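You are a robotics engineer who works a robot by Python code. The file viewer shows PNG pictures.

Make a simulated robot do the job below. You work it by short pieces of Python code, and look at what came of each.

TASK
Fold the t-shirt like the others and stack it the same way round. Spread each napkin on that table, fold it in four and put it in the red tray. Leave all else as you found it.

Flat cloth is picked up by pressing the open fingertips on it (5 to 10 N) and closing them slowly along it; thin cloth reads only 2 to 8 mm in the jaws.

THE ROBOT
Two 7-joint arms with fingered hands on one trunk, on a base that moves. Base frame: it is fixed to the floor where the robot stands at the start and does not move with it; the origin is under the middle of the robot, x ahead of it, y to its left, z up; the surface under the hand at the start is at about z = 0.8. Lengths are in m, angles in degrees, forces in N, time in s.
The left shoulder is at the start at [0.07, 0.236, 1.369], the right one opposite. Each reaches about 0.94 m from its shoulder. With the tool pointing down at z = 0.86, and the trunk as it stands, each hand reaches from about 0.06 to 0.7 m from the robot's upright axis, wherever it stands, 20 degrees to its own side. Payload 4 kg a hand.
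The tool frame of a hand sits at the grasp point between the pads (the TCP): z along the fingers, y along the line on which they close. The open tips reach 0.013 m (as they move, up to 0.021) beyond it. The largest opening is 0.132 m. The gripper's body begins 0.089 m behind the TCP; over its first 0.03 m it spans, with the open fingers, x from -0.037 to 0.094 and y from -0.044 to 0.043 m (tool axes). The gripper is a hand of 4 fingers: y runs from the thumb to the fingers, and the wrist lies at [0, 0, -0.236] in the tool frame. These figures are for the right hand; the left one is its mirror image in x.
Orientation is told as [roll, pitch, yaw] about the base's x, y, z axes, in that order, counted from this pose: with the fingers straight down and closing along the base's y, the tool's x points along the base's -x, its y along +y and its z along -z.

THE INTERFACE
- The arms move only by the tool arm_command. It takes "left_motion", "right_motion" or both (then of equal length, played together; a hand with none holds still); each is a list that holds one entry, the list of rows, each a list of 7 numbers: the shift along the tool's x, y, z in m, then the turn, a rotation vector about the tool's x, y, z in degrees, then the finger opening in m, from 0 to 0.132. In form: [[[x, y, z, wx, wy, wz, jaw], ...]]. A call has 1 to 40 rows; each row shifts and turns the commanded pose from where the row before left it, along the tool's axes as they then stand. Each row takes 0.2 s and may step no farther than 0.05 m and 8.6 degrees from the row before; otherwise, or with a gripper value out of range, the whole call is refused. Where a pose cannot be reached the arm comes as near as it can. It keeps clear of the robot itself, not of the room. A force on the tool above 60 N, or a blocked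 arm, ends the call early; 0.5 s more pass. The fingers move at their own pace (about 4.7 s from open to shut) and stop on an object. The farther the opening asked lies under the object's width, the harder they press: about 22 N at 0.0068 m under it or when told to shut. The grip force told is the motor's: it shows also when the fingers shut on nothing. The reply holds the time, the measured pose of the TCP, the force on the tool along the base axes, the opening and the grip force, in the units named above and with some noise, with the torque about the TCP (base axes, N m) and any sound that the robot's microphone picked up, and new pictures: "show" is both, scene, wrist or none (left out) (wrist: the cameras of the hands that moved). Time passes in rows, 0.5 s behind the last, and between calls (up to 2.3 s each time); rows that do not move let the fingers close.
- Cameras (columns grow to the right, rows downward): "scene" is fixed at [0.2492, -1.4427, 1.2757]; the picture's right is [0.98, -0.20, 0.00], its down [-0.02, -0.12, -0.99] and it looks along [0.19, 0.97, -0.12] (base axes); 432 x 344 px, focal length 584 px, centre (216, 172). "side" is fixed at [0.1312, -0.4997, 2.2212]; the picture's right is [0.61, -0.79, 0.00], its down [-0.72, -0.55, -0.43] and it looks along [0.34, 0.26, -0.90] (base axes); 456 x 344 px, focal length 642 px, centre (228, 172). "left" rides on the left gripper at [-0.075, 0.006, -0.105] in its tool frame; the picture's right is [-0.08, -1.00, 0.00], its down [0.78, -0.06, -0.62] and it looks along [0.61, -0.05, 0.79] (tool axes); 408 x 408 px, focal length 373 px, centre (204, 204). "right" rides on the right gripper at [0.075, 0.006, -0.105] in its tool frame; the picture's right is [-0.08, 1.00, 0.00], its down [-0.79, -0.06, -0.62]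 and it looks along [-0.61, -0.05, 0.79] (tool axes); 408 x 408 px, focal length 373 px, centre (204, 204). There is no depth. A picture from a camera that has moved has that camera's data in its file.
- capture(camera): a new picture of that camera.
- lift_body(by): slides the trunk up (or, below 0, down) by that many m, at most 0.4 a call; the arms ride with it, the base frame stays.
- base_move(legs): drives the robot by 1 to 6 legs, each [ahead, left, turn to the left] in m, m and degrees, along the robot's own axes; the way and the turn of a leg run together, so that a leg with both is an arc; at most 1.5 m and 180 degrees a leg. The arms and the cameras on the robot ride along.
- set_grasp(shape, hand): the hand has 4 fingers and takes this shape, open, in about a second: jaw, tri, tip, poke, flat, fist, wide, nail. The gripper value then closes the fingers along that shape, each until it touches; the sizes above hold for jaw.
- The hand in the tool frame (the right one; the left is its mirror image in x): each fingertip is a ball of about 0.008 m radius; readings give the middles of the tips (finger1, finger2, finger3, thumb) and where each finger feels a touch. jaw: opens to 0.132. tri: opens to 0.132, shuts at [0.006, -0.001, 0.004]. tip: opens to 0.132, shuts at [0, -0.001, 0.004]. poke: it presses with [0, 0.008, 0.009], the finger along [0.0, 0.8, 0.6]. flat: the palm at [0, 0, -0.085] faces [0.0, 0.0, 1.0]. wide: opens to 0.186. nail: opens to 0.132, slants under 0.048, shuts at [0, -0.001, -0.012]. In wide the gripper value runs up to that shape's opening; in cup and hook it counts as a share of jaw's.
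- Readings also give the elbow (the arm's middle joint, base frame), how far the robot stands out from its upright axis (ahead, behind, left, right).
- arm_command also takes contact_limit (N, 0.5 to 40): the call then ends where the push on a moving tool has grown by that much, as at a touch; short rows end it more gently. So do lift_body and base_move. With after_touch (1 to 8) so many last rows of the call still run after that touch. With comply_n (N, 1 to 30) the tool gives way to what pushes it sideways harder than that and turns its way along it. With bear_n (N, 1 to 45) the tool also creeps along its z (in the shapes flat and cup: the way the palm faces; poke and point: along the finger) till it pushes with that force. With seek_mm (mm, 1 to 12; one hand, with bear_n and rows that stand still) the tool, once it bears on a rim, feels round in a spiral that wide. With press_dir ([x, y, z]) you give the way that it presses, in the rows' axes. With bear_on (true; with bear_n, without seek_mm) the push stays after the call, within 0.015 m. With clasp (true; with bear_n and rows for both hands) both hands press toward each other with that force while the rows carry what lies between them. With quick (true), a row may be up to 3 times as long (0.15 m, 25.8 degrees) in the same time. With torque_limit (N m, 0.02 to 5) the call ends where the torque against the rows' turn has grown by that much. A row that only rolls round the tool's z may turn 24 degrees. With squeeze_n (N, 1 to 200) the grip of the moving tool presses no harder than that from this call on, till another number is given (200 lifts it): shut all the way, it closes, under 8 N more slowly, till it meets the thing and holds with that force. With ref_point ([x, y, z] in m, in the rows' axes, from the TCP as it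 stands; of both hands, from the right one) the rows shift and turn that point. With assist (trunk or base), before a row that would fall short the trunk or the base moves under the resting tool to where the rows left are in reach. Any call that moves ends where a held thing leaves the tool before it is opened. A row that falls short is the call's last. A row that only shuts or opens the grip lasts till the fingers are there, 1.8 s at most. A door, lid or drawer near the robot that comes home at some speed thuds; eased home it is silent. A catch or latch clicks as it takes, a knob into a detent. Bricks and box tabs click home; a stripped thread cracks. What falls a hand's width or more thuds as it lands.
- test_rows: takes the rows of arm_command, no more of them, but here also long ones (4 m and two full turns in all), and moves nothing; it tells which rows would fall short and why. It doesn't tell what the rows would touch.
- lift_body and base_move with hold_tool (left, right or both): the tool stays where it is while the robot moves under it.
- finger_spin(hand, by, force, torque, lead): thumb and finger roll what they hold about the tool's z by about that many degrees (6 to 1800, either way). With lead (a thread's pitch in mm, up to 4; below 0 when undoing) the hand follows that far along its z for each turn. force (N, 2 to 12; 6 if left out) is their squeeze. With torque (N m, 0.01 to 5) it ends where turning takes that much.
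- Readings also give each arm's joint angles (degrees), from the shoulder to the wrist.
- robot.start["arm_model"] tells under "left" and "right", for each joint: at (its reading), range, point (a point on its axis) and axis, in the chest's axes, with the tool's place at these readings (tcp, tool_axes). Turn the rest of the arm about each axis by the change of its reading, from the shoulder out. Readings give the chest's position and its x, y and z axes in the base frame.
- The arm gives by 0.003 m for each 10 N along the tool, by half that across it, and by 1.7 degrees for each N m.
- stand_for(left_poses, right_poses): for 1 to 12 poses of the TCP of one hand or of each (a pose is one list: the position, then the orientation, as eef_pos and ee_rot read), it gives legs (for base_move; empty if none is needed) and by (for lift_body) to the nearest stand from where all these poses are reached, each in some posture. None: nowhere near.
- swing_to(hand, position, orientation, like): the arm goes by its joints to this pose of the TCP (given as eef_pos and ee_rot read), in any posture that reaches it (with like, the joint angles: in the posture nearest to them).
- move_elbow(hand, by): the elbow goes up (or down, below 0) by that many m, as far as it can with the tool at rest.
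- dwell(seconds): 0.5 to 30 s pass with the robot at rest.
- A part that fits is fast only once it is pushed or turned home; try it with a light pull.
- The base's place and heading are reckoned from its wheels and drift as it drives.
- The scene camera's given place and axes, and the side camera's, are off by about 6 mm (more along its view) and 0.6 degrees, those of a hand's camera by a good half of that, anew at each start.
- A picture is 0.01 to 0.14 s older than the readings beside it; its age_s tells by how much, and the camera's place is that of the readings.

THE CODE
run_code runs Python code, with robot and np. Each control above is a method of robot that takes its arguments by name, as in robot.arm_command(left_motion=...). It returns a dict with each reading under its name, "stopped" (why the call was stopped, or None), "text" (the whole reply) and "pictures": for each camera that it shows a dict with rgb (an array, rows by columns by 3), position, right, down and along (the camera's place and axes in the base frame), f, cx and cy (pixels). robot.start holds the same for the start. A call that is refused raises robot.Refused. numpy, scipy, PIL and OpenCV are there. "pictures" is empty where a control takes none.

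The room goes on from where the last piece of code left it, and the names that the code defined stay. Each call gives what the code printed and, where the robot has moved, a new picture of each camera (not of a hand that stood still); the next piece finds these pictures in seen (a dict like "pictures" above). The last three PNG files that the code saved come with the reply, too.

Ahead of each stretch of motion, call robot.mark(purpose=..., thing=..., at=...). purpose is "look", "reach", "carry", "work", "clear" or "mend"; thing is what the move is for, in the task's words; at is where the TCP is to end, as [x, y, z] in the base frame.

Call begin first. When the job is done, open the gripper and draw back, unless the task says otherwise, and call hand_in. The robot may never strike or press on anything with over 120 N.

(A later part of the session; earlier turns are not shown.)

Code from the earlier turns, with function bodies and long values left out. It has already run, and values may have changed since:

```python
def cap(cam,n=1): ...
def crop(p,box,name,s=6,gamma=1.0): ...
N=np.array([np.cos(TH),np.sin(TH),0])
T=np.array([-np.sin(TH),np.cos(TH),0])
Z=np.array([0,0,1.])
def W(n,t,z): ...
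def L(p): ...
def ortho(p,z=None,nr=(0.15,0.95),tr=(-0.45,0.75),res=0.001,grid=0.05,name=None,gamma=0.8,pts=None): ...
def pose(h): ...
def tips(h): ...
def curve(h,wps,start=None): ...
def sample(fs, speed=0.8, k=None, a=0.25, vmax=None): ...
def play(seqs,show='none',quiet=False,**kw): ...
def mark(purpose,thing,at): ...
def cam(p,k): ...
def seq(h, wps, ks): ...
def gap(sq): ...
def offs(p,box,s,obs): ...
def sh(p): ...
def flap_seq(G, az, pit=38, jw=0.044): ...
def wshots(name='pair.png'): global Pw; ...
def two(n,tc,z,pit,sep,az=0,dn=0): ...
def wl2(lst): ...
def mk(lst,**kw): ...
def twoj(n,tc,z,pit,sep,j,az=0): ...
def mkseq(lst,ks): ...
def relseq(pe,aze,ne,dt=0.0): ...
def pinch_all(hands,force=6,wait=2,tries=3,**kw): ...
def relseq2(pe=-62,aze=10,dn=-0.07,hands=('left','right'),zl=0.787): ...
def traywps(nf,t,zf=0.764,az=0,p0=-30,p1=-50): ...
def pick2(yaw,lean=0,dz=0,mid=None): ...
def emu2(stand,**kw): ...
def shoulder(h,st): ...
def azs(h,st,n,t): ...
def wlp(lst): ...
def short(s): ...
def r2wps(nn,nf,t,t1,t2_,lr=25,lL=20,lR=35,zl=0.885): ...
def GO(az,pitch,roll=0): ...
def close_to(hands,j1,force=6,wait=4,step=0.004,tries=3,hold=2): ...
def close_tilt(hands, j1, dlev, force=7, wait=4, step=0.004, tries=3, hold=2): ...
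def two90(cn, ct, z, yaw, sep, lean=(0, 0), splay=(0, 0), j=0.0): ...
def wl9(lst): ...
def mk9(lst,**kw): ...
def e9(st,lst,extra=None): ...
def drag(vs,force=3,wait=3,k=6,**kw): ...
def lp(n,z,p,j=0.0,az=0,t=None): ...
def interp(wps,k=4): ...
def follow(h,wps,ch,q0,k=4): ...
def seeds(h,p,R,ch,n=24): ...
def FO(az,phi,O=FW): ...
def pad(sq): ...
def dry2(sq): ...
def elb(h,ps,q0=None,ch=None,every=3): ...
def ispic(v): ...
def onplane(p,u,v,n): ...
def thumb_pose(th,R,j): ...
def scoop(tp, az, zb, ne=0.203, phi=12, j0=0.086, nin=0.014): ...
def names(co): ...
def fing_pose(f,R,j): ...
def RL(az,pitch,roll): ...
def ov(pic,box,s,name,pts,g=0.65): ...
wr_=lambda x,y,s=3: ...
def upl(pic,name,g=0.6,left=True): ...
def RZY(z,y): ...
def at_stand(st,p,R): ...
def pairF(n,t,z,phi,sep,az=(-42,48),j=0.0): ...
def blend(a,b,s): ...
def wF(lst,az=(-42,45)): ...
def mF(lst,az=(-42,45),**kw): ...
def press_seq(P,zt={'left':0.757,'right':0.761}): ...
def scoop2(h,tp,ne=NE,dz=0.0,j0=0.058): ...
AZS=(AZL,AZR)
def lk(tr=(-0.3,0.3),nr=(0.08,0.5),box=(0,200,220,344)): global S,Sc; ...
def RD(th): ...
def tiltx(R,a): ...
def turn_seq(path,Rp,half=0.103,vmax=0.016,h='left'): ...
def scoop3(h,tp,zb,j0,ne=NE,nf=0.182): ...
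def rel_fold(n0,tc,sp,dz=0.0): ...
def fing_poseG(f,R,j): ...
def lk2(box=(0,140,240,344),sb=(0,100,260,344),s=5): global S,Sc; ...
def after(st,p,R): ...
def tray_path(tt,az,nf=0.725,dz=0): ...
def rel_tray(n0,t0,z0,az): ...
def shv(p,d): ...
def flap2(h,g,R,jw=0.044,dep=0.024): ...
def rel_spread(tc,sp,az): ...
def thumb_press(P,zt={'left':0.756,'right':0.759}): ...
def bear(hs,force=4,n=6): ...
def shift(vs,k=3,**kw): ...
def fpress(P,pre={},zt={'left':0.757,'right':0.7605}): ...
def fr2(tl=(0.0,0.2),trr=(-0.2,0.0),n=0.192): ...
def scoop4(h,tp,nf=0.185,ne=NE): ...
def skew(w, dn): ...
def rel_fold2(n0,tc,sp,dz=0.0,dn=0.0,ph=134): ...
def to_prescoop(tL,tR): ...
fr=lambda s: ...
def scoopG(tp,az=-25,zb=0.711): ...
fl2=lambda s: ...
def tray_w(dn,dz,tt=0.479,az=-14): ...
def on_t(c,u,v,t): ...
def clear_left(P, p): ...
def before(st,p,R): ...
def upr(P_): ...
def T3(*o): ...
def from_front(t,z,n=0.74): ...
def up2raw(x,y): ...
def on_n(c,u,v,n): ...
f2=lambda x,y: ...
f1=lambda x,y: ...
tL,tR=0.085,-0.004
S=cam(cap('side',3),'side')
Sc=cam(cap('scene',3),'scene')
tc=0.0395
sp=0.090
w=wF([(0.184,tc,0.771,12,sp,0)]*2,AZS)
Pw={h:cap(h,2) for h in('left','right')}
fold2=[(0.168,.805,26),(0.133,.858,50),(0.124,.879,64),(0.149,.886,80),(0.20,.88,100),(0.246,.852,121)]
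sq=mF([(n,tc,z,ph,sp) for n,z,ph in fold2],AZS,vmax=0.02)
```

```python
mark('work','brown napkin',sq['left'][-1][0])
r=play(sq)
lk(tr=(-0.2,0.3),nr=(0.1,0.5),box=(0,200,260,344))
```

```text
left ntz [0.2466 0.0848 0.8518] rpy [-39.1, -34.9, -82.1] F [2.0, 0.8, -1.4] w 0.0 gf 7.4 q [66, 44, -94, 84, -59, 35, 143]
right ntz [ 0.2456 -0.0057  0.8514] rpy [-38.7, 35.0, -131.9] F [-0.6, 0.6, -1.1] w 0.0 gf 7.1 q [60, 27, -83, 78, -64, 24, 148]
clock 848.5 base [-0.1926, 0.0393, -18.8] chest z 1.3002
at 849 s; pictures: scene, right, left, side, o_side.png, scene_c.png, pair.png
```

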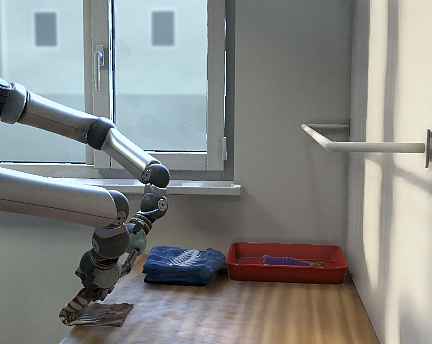

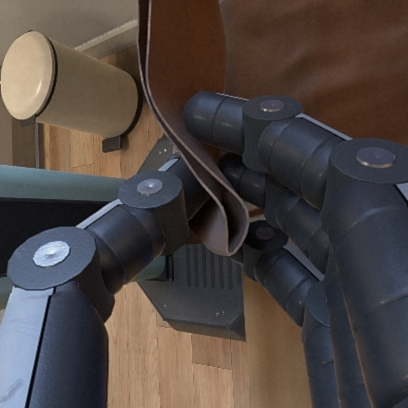

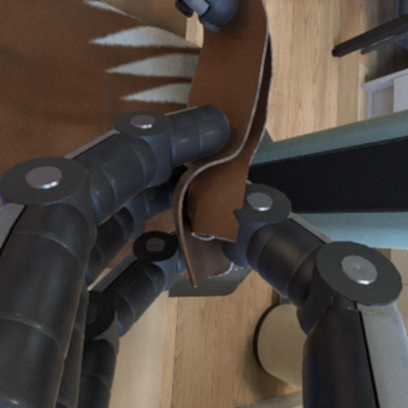

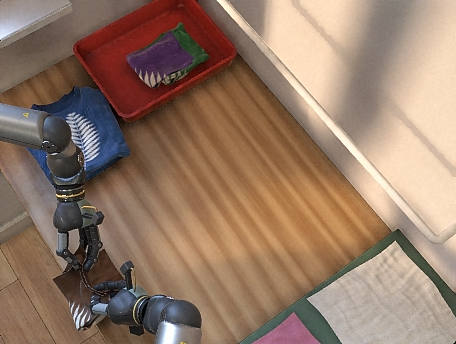

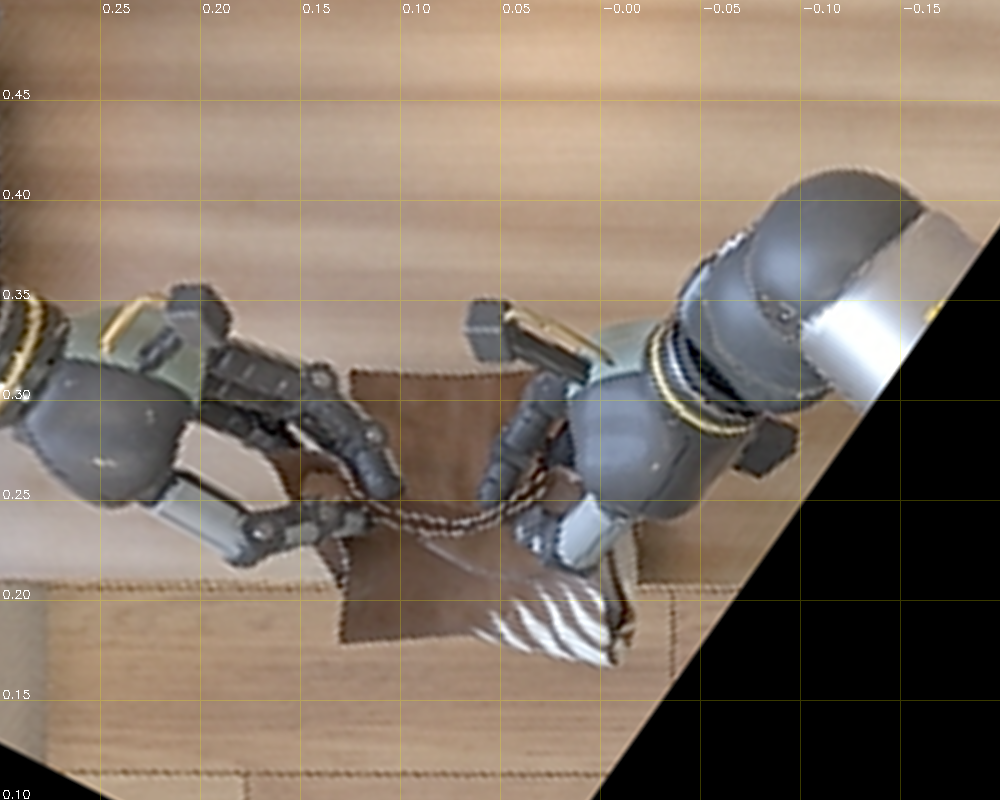

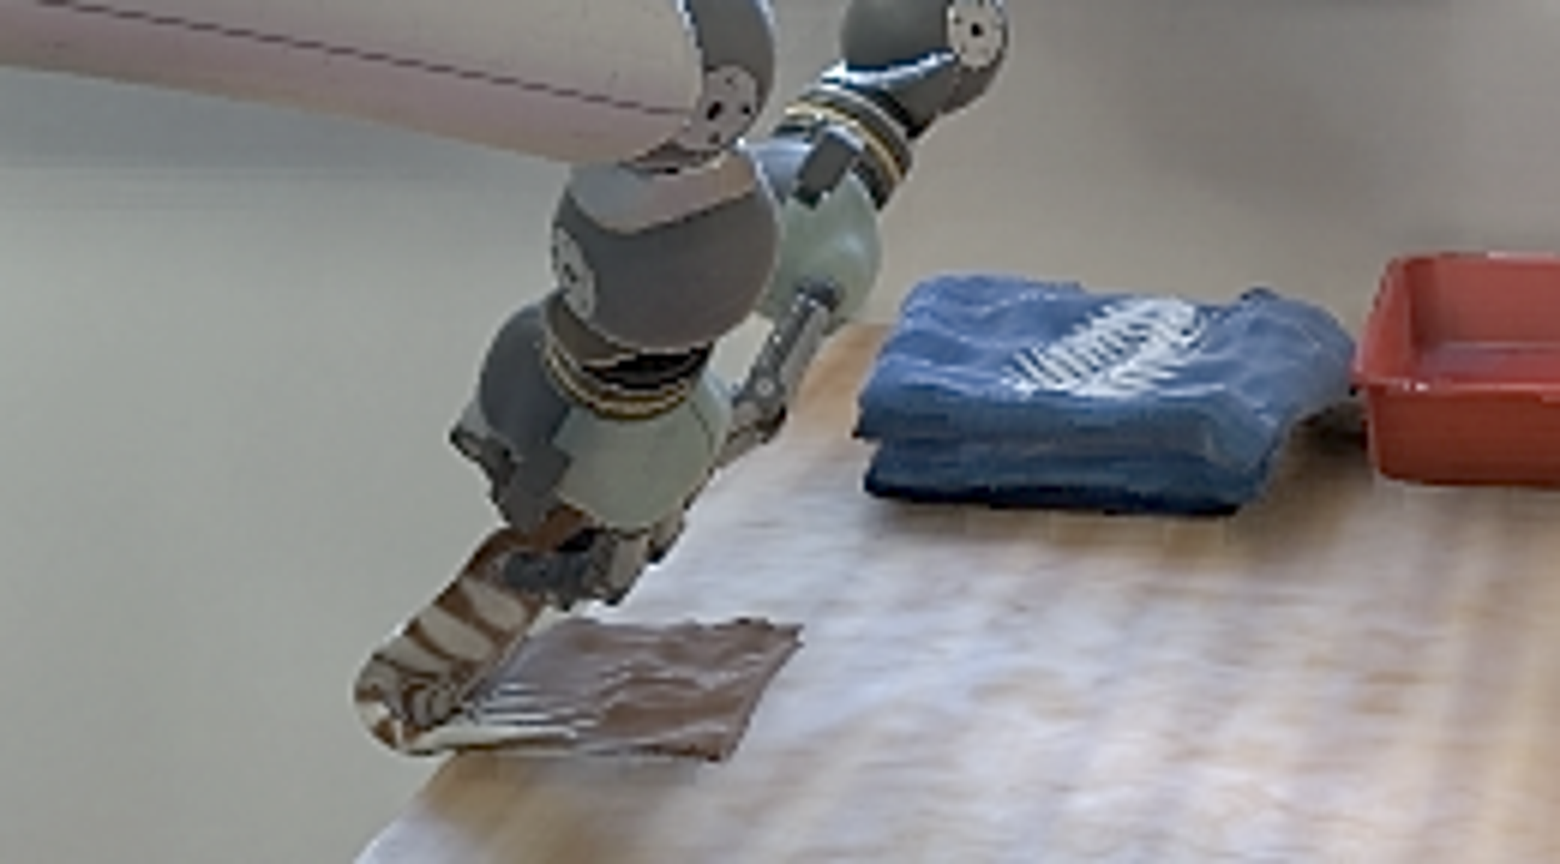

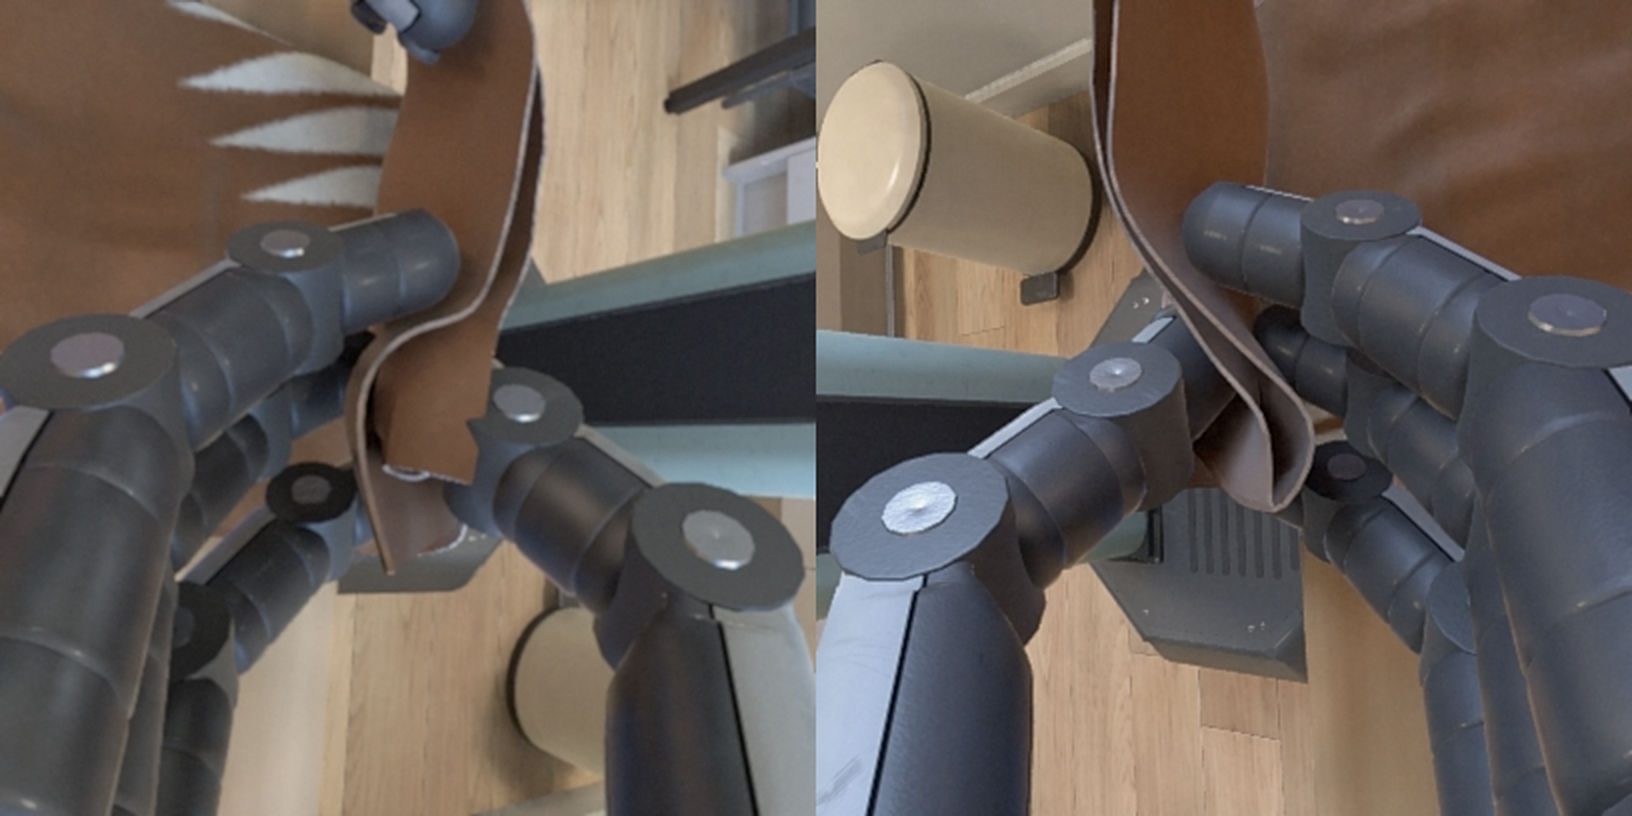

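```python
tc=0.039;n0=0.277;dn=-0.008
w=skew(wF([(0.265,tc,0.826,129,sp),(n0,tc,0.803,134,sp)],AZS),dn)
sq=sample({h:curve(h,w[h])[0] for h in w},vmax=0.016)
mark('work','brown napkin',sq['left'][-1][0])
if dry2(sq): r=play(sq)
lk(tr=(-0.2,0.3),nr=(0.1,0.5),box=(0,200,260,344))
```

```text
5 every row is in reach
left 
left ntz [0.2728 0.0832 0.8033] rpy [-52.5, -29.0, -75.2] F [2.3, 0.8, -1.6] w 0.0 gf 6.9 q [68, 23, -110, 48, -66, 60, 132]
right ntz [ 0.2815 -0.0061  0.8022] rpy [-52.5, 29.0, -139.1] F [-1.1, 0.8, -1.7] w 0.0 gf 6.6 q [66, 2, -110, 30, -68, 62, 134]
clock 850.7 base [-0.1926, 0.0393, -18.8] chest z 1.3002
at 851 s; pictures: scene, right, left, side, o_side.png, scene_c.png, pair.png
```

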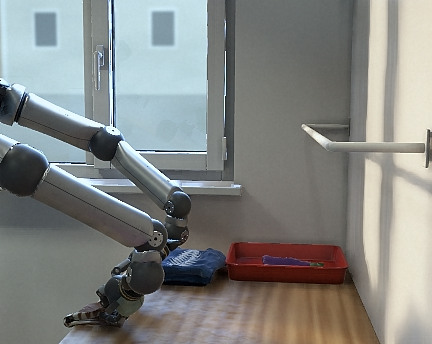

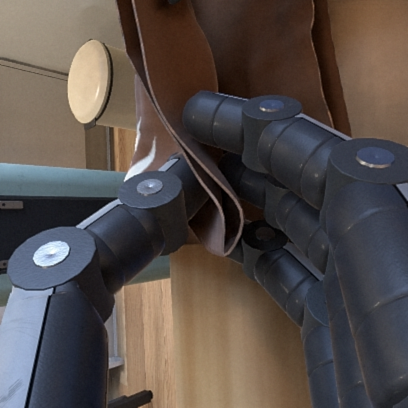

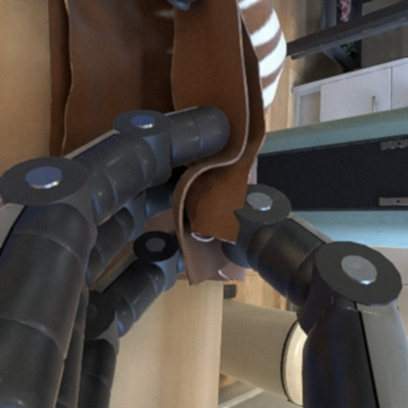

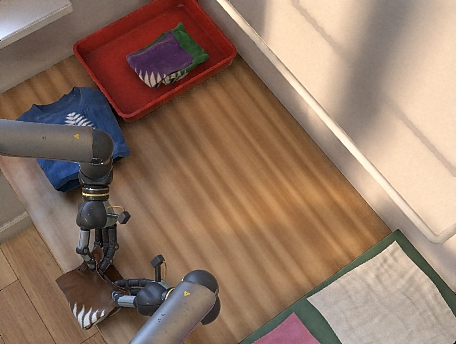

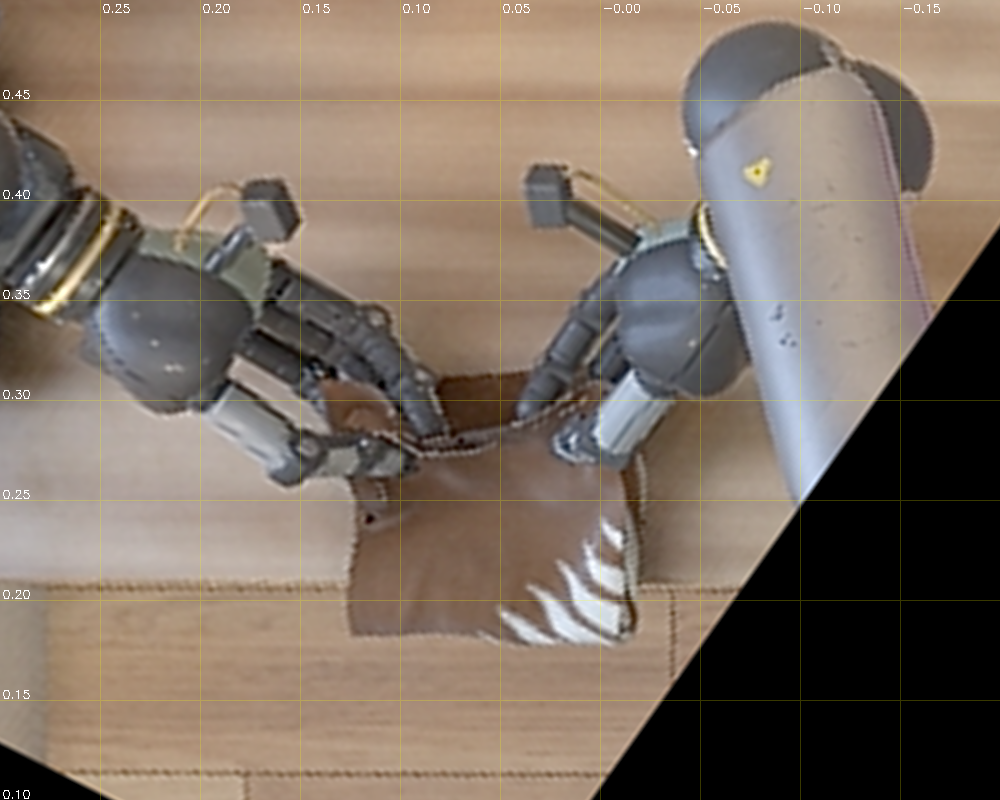

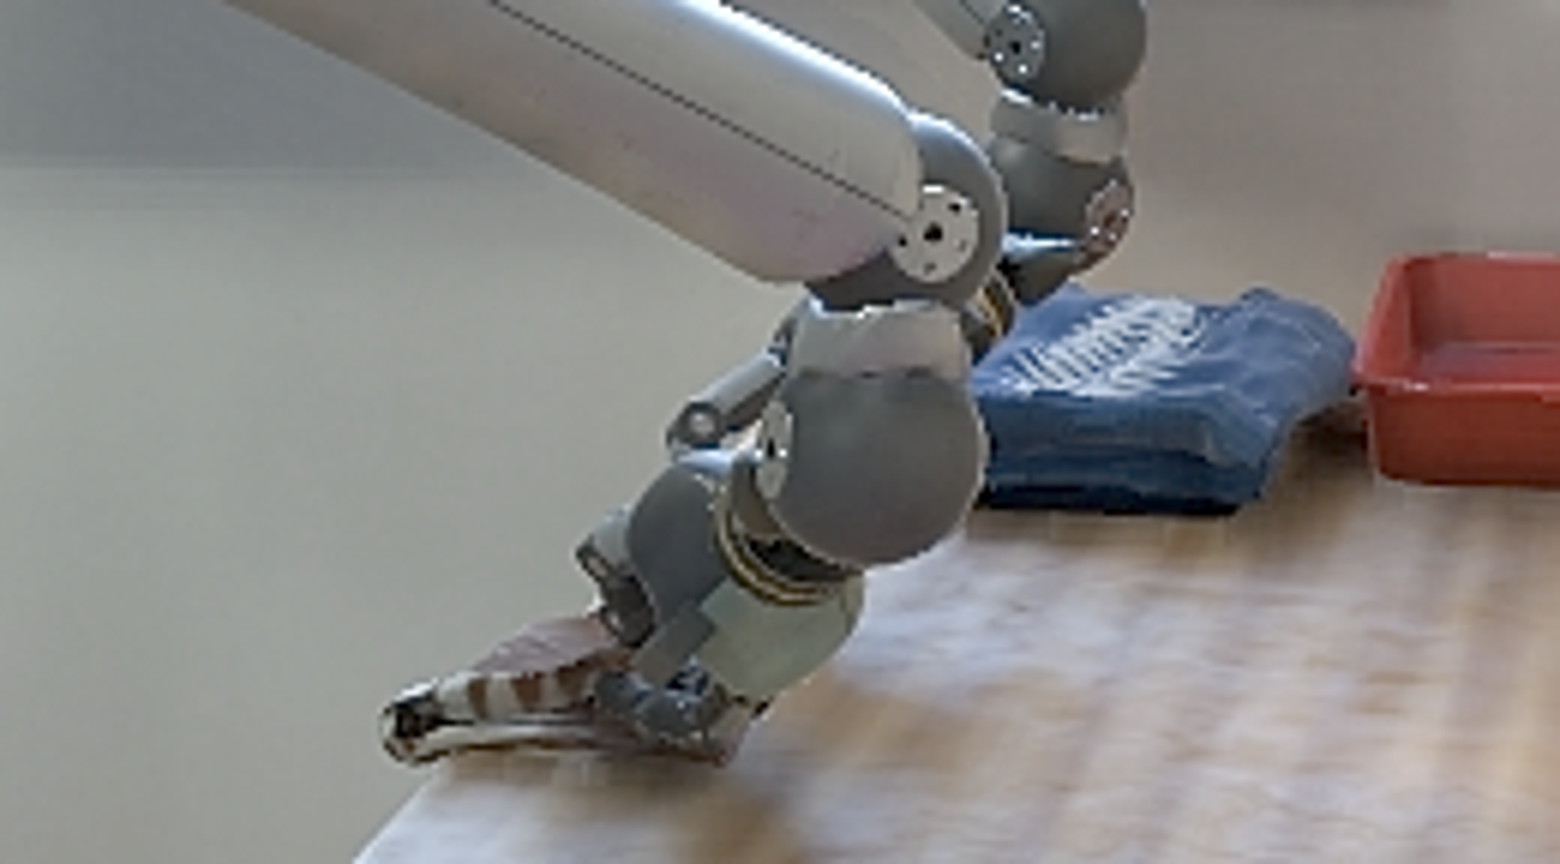

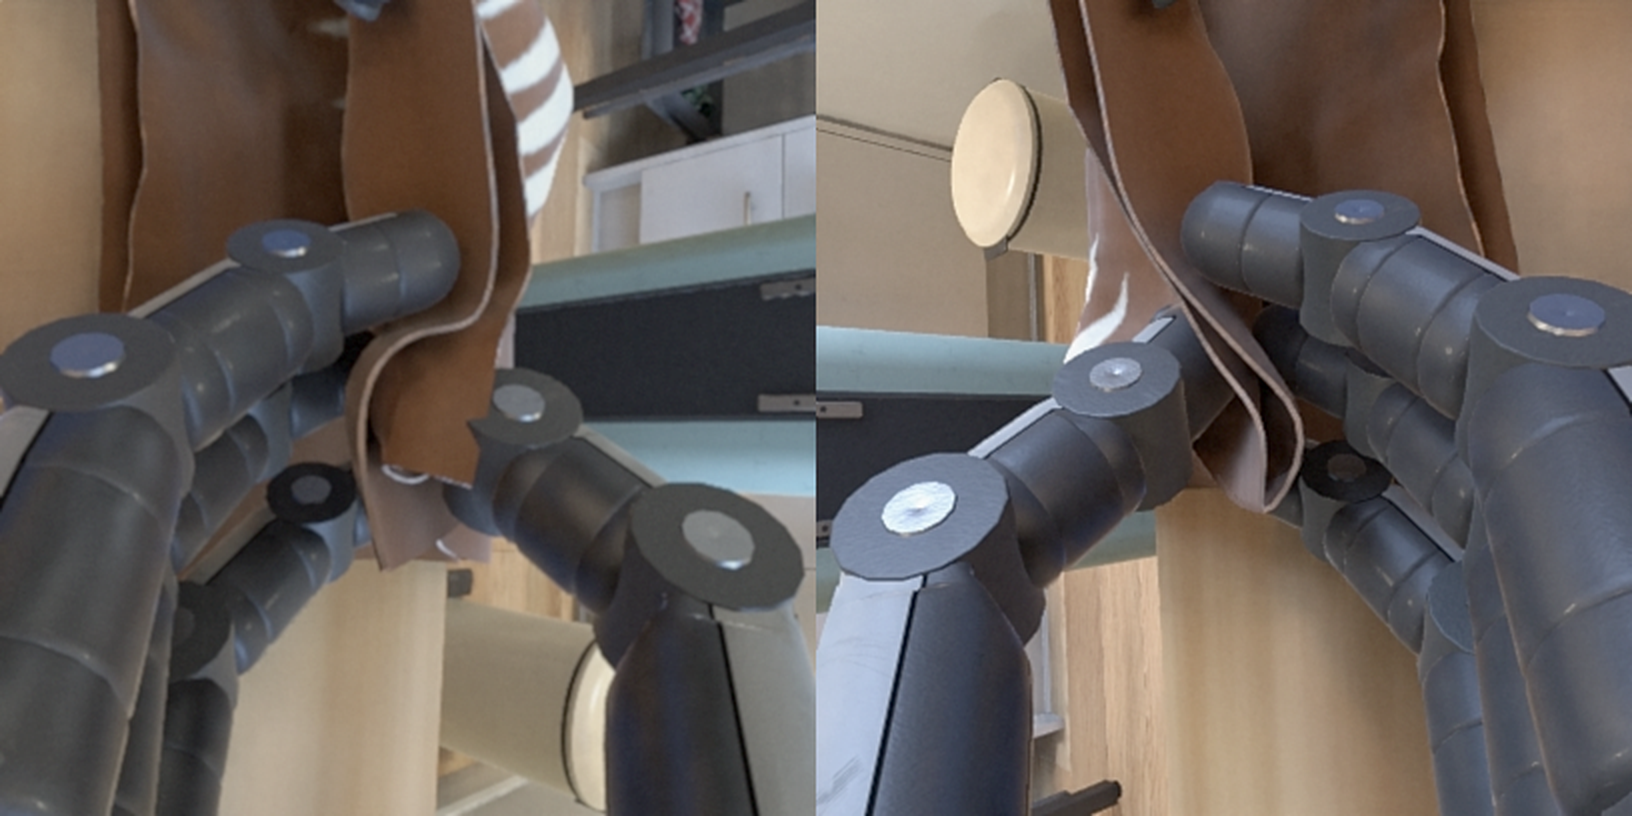

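```python
sq=rel_fold2(n0-0.002,tc,sp,0.002,dn);print(gap(sq))
mark('clear','brown napkin',sq['left'][-1][0])
if dry2(sq): r=play(sq)
lk(tr=(-0.2,0.3),nr=(0.1,0.5),box=(0,200,260,344))
```

```text
0.03
13 every row is in reach
left 
left ntz [0.3261 0.0944 0.8363] rpy [-28.8, -38.2, -88.7] F [2.1, 0.9, -1.9] w 0.0479 gf 0.1 q [69, 37, -95, 68, -59, 37, 132]
right ntz [ 0.3332 -0.0158  0.8367] rpy [-29.2, 37.9, -126.2] F [-0.2, 0.3, -1.2] w 0.0492 gf 0.0 q [64, 19, -84, 57, -66, 27, 133]
clock 853.8 base [-0.1926, 0.0393, -18.8] chest z 1.3002
at 854 s; pictures: scene, right, left, side, o_side.png, scene_c.png, pair.png
```

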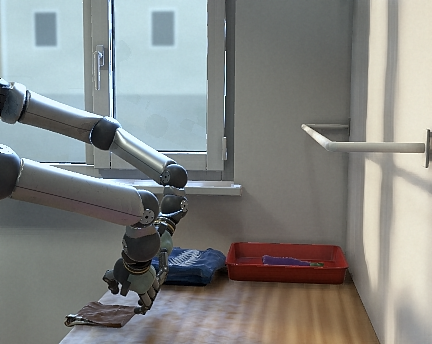

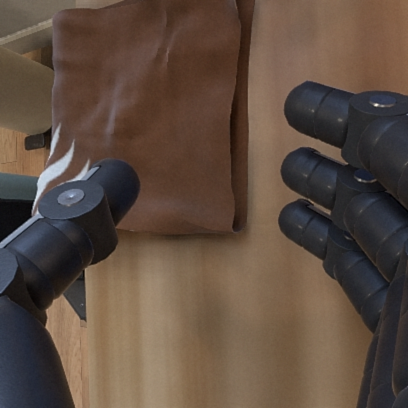

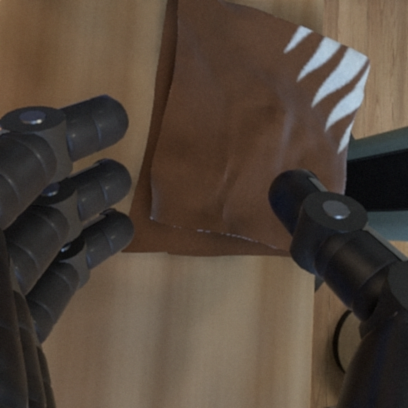

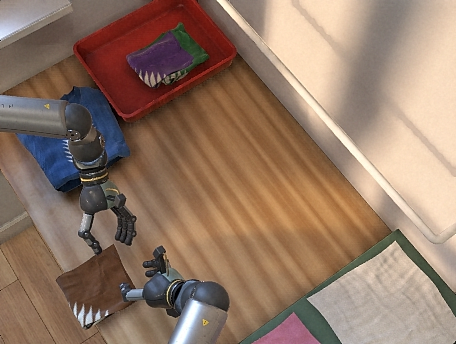

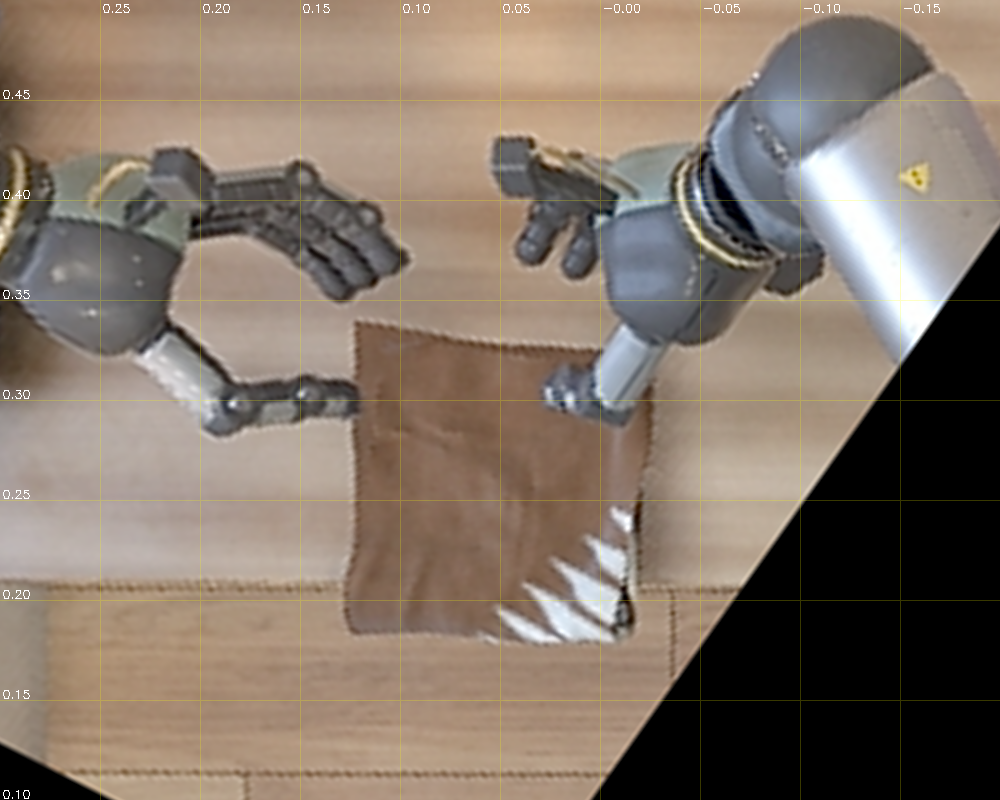

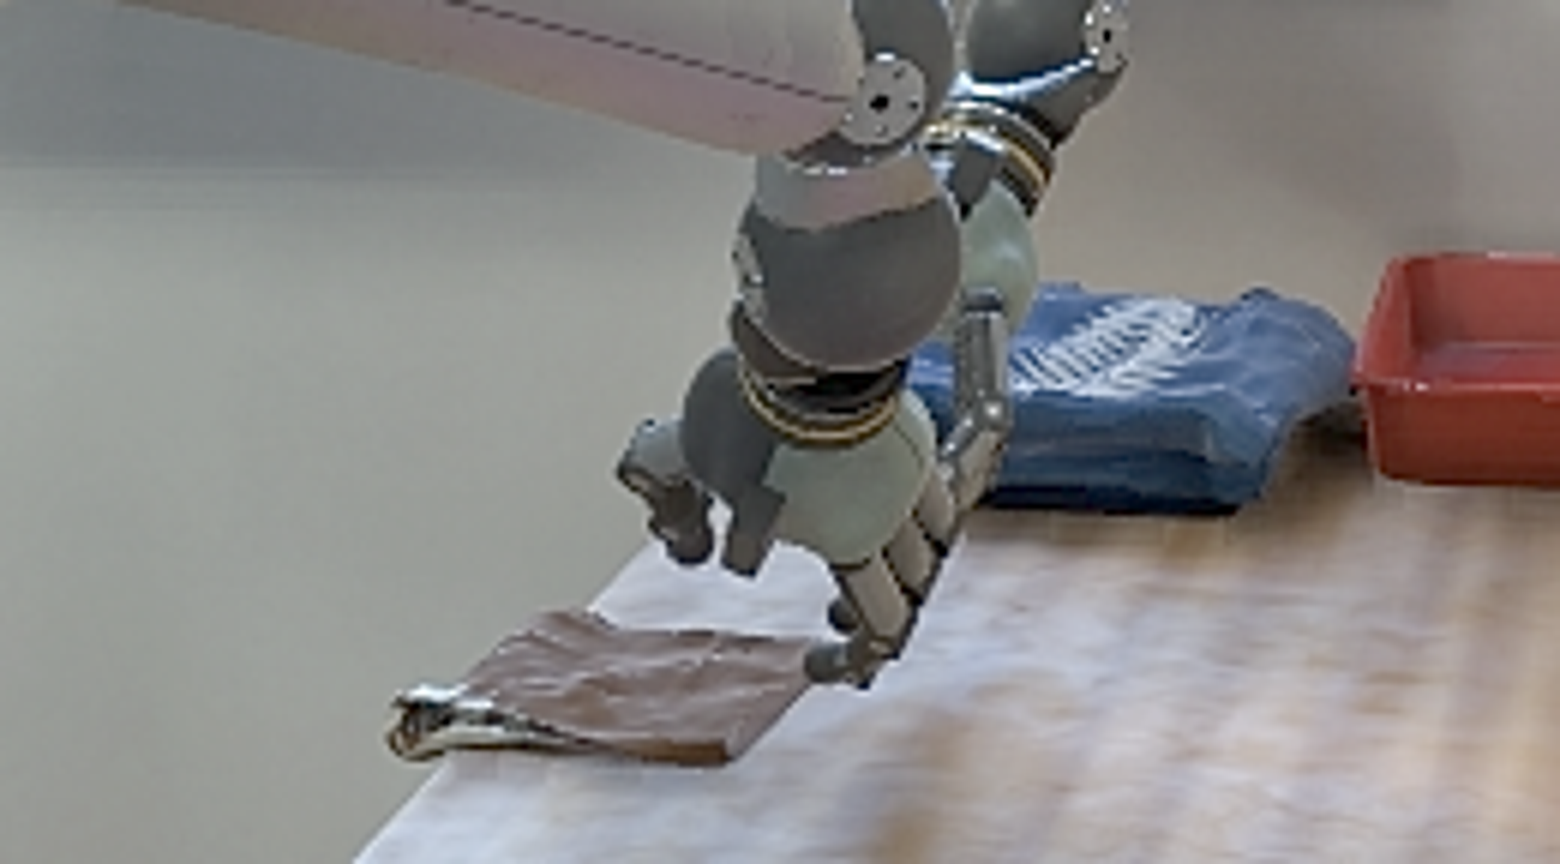

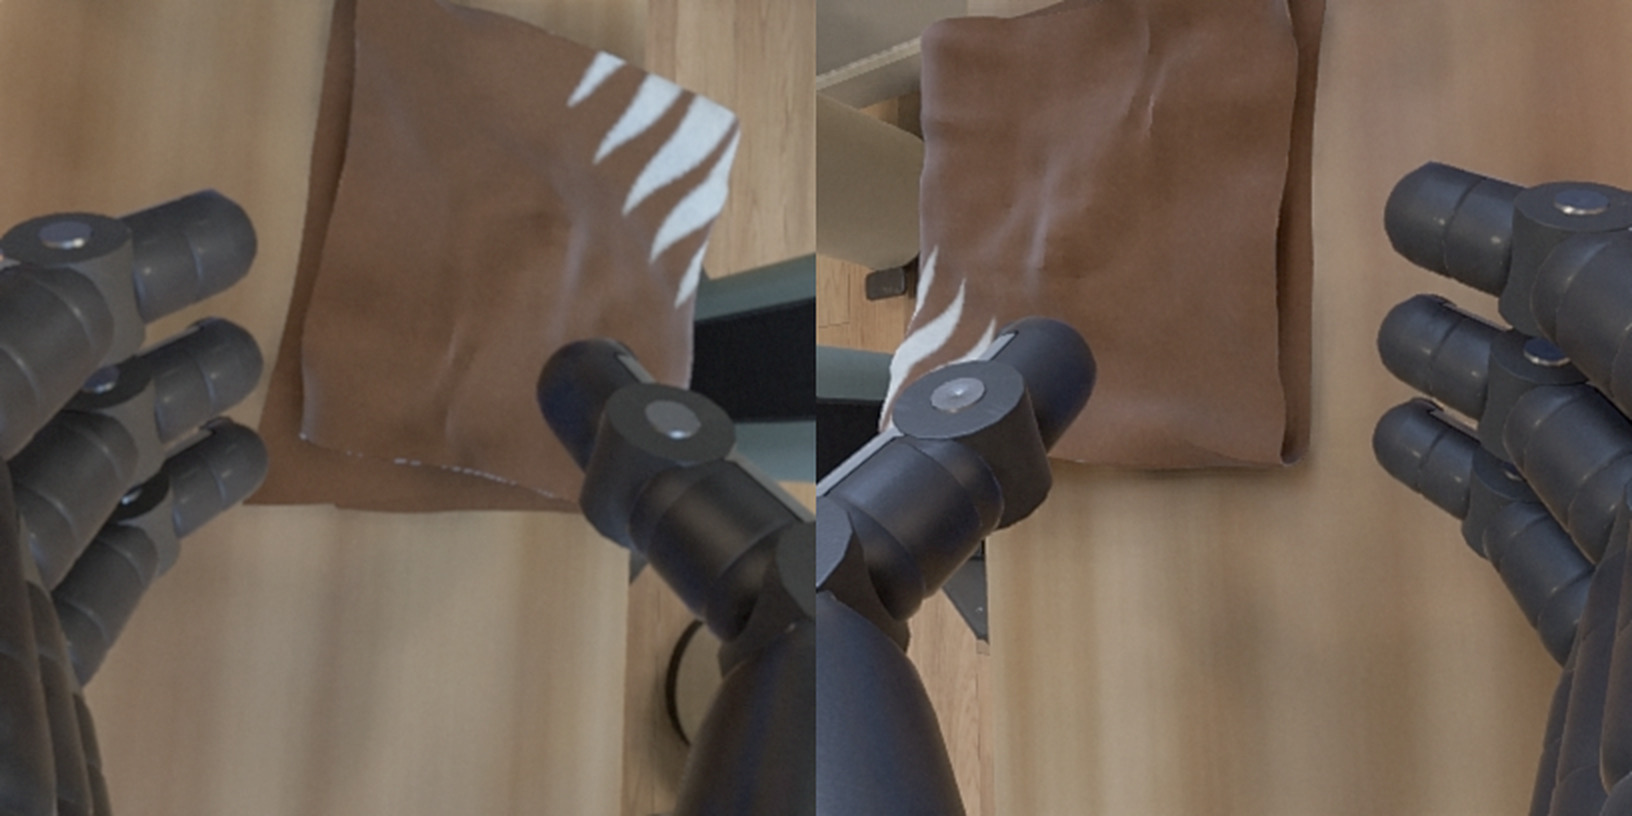

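```python
Rpr=FO(4,106)
wl=[(W(0.28,0.13,0.895),RZY((0.2,-0.5,-0.85),(0.6,-0.7,0.5)),0.055),(W(0.19,.11,.87),RL(-25,-36,100),0.065),(W(0.133,.076,.80),RL(-25,-14,155),0.075),fing_pose(W(0.138,.064,.695),GO(-25,4),0.08)]
fp=fing_pose(W(0.288,0.024,0.778),Rpr,0.004)
wr=[(W(0.325,-0.03,0.85),FO(30,110),0.035),(fp[0]+0.045*Z-0.02*T,FO(10,107),0.012),fp]
fl_,_=curve('left',wl);fr_,_=curve('right',wr)
sq=sample({'left':fl_,'right':fr_});print(len(sq['left']),gap(sq));dry2(sq)
print([gap({h:sq[h][i:i+1] for h in sq}) for i in range(0,len(sq['left']),2)])
elb('left',sq['left'],every=5)
```

```text
43 0.051
43 every row is in reach
left 
[np.float64(0.051), np.float64(0.056), np.float64(0.065), np.float64(0.078), np.float64(0.091), np.float64(0.102), np.float64(0.11), np.float64(0.113), np.float64(0.113), np.float64(0.111), np.float64(0.108), np.float64(0.105), np.float64(0.101), np.float64(0.098), np.float64(0.096), np.float64(0.096), np.float64(0.099), np.float64(0.1), np.float64(0.1), np.float64(0.1), np.float64(0.101), np.float64(0.101)]
0 [ 69  36 -95  67 -60  37 131] 0.0 elb [0.16 0.39 1.19]
5 [ 70  44 -92  82 -59  25 123] 0.0 elb [0.14 0.43 1.21]
10 [ 72  56 -91 106 -53   5 105] 0.0 elb [0.1  0.48 1.23]
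15 [ 67  64 -91 123 -44 -17  77] 0.0 elb [0.06 0.51 1.23]
20 [ 56  66 -94 135 -26 -46  34] 0.0 elb [0.03 0.52 1.2 ]
25 [  27   62 -101  136   48  -44  -64] 0.0 elb [-0.03  0.51  1.13]
30 [   6   51  -96  124   67  -19 -113] 0.0 elb [-0.09  0.47  1.06]
35 [  -4   41  -90  101   67    6 -134] 0.0 elb [-0.13  0.42  1.02]
40 [ -10   28  -79   73   70   28 -139] 0.0 elb [-0.17  0.35  0.98]
42 [ -11   26  -76   70   69   32 -139] 0.0 elb [-0.17  0.34  0.98]
at 854 s; pictures: scene, side
```

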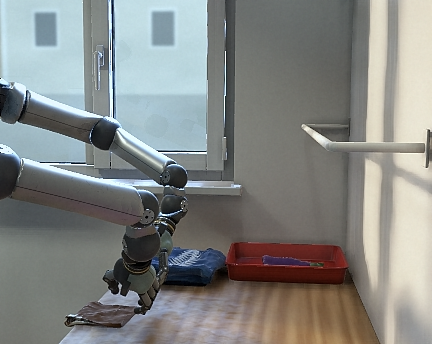

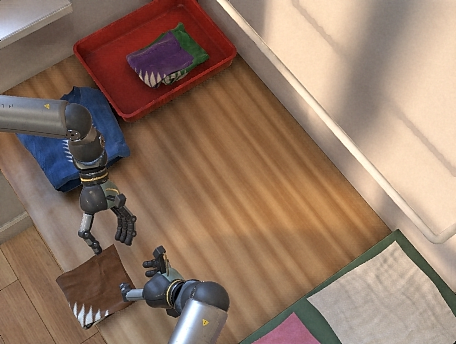

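```python
sq=sample({'left':fl_,'right':fr_},k=40)
mark('reach','brown napkin',wl[-1][0])
r=play(sq)
print([L(x).round(3) for x in tips('right')],[L(x).round(3) for x in tips('left')])
lk(tr=(-0.2,0.3),nr=(0.05,0.45),box=(0,200,260,344))
```

```text
left ntz [0.1305 0.0666 0.7429] rpy [-94.2, 0.4, 48.0] F [1.3, -1.5, -2.7] w 0.0782 gf 0.0 q [-11, 25, -76, 70, 69, 32, -139]
right ntz [0.2806 0.0241 0.7859] rpy [-16.0, 4.3, -108.7] F [-1.1, 1.1, -0.3] w 0.0056 gf 0.1 q [74, -5, -106, 53, -73, 11, 149]
clock 863.1 base [-0.1926, 0.0393, -18.8] chest z 1.3014
[array([0.289, 0.047, 0.78 ]), array([0.289, 0.025, 0.778]), array([0.288, 0.001, 0.777]), array([0.268, 0.024, 0.786])] [array([0.148, 0.083, 0.696]), array([0.138, 0.063, 0.696]), array([0.127, 0.042, 0.696]), array([0.131, 0.067, 0.792])]
at 863 s; pictures: scene, right, left, side, o_side.png, scene_c.png, pair.png
```

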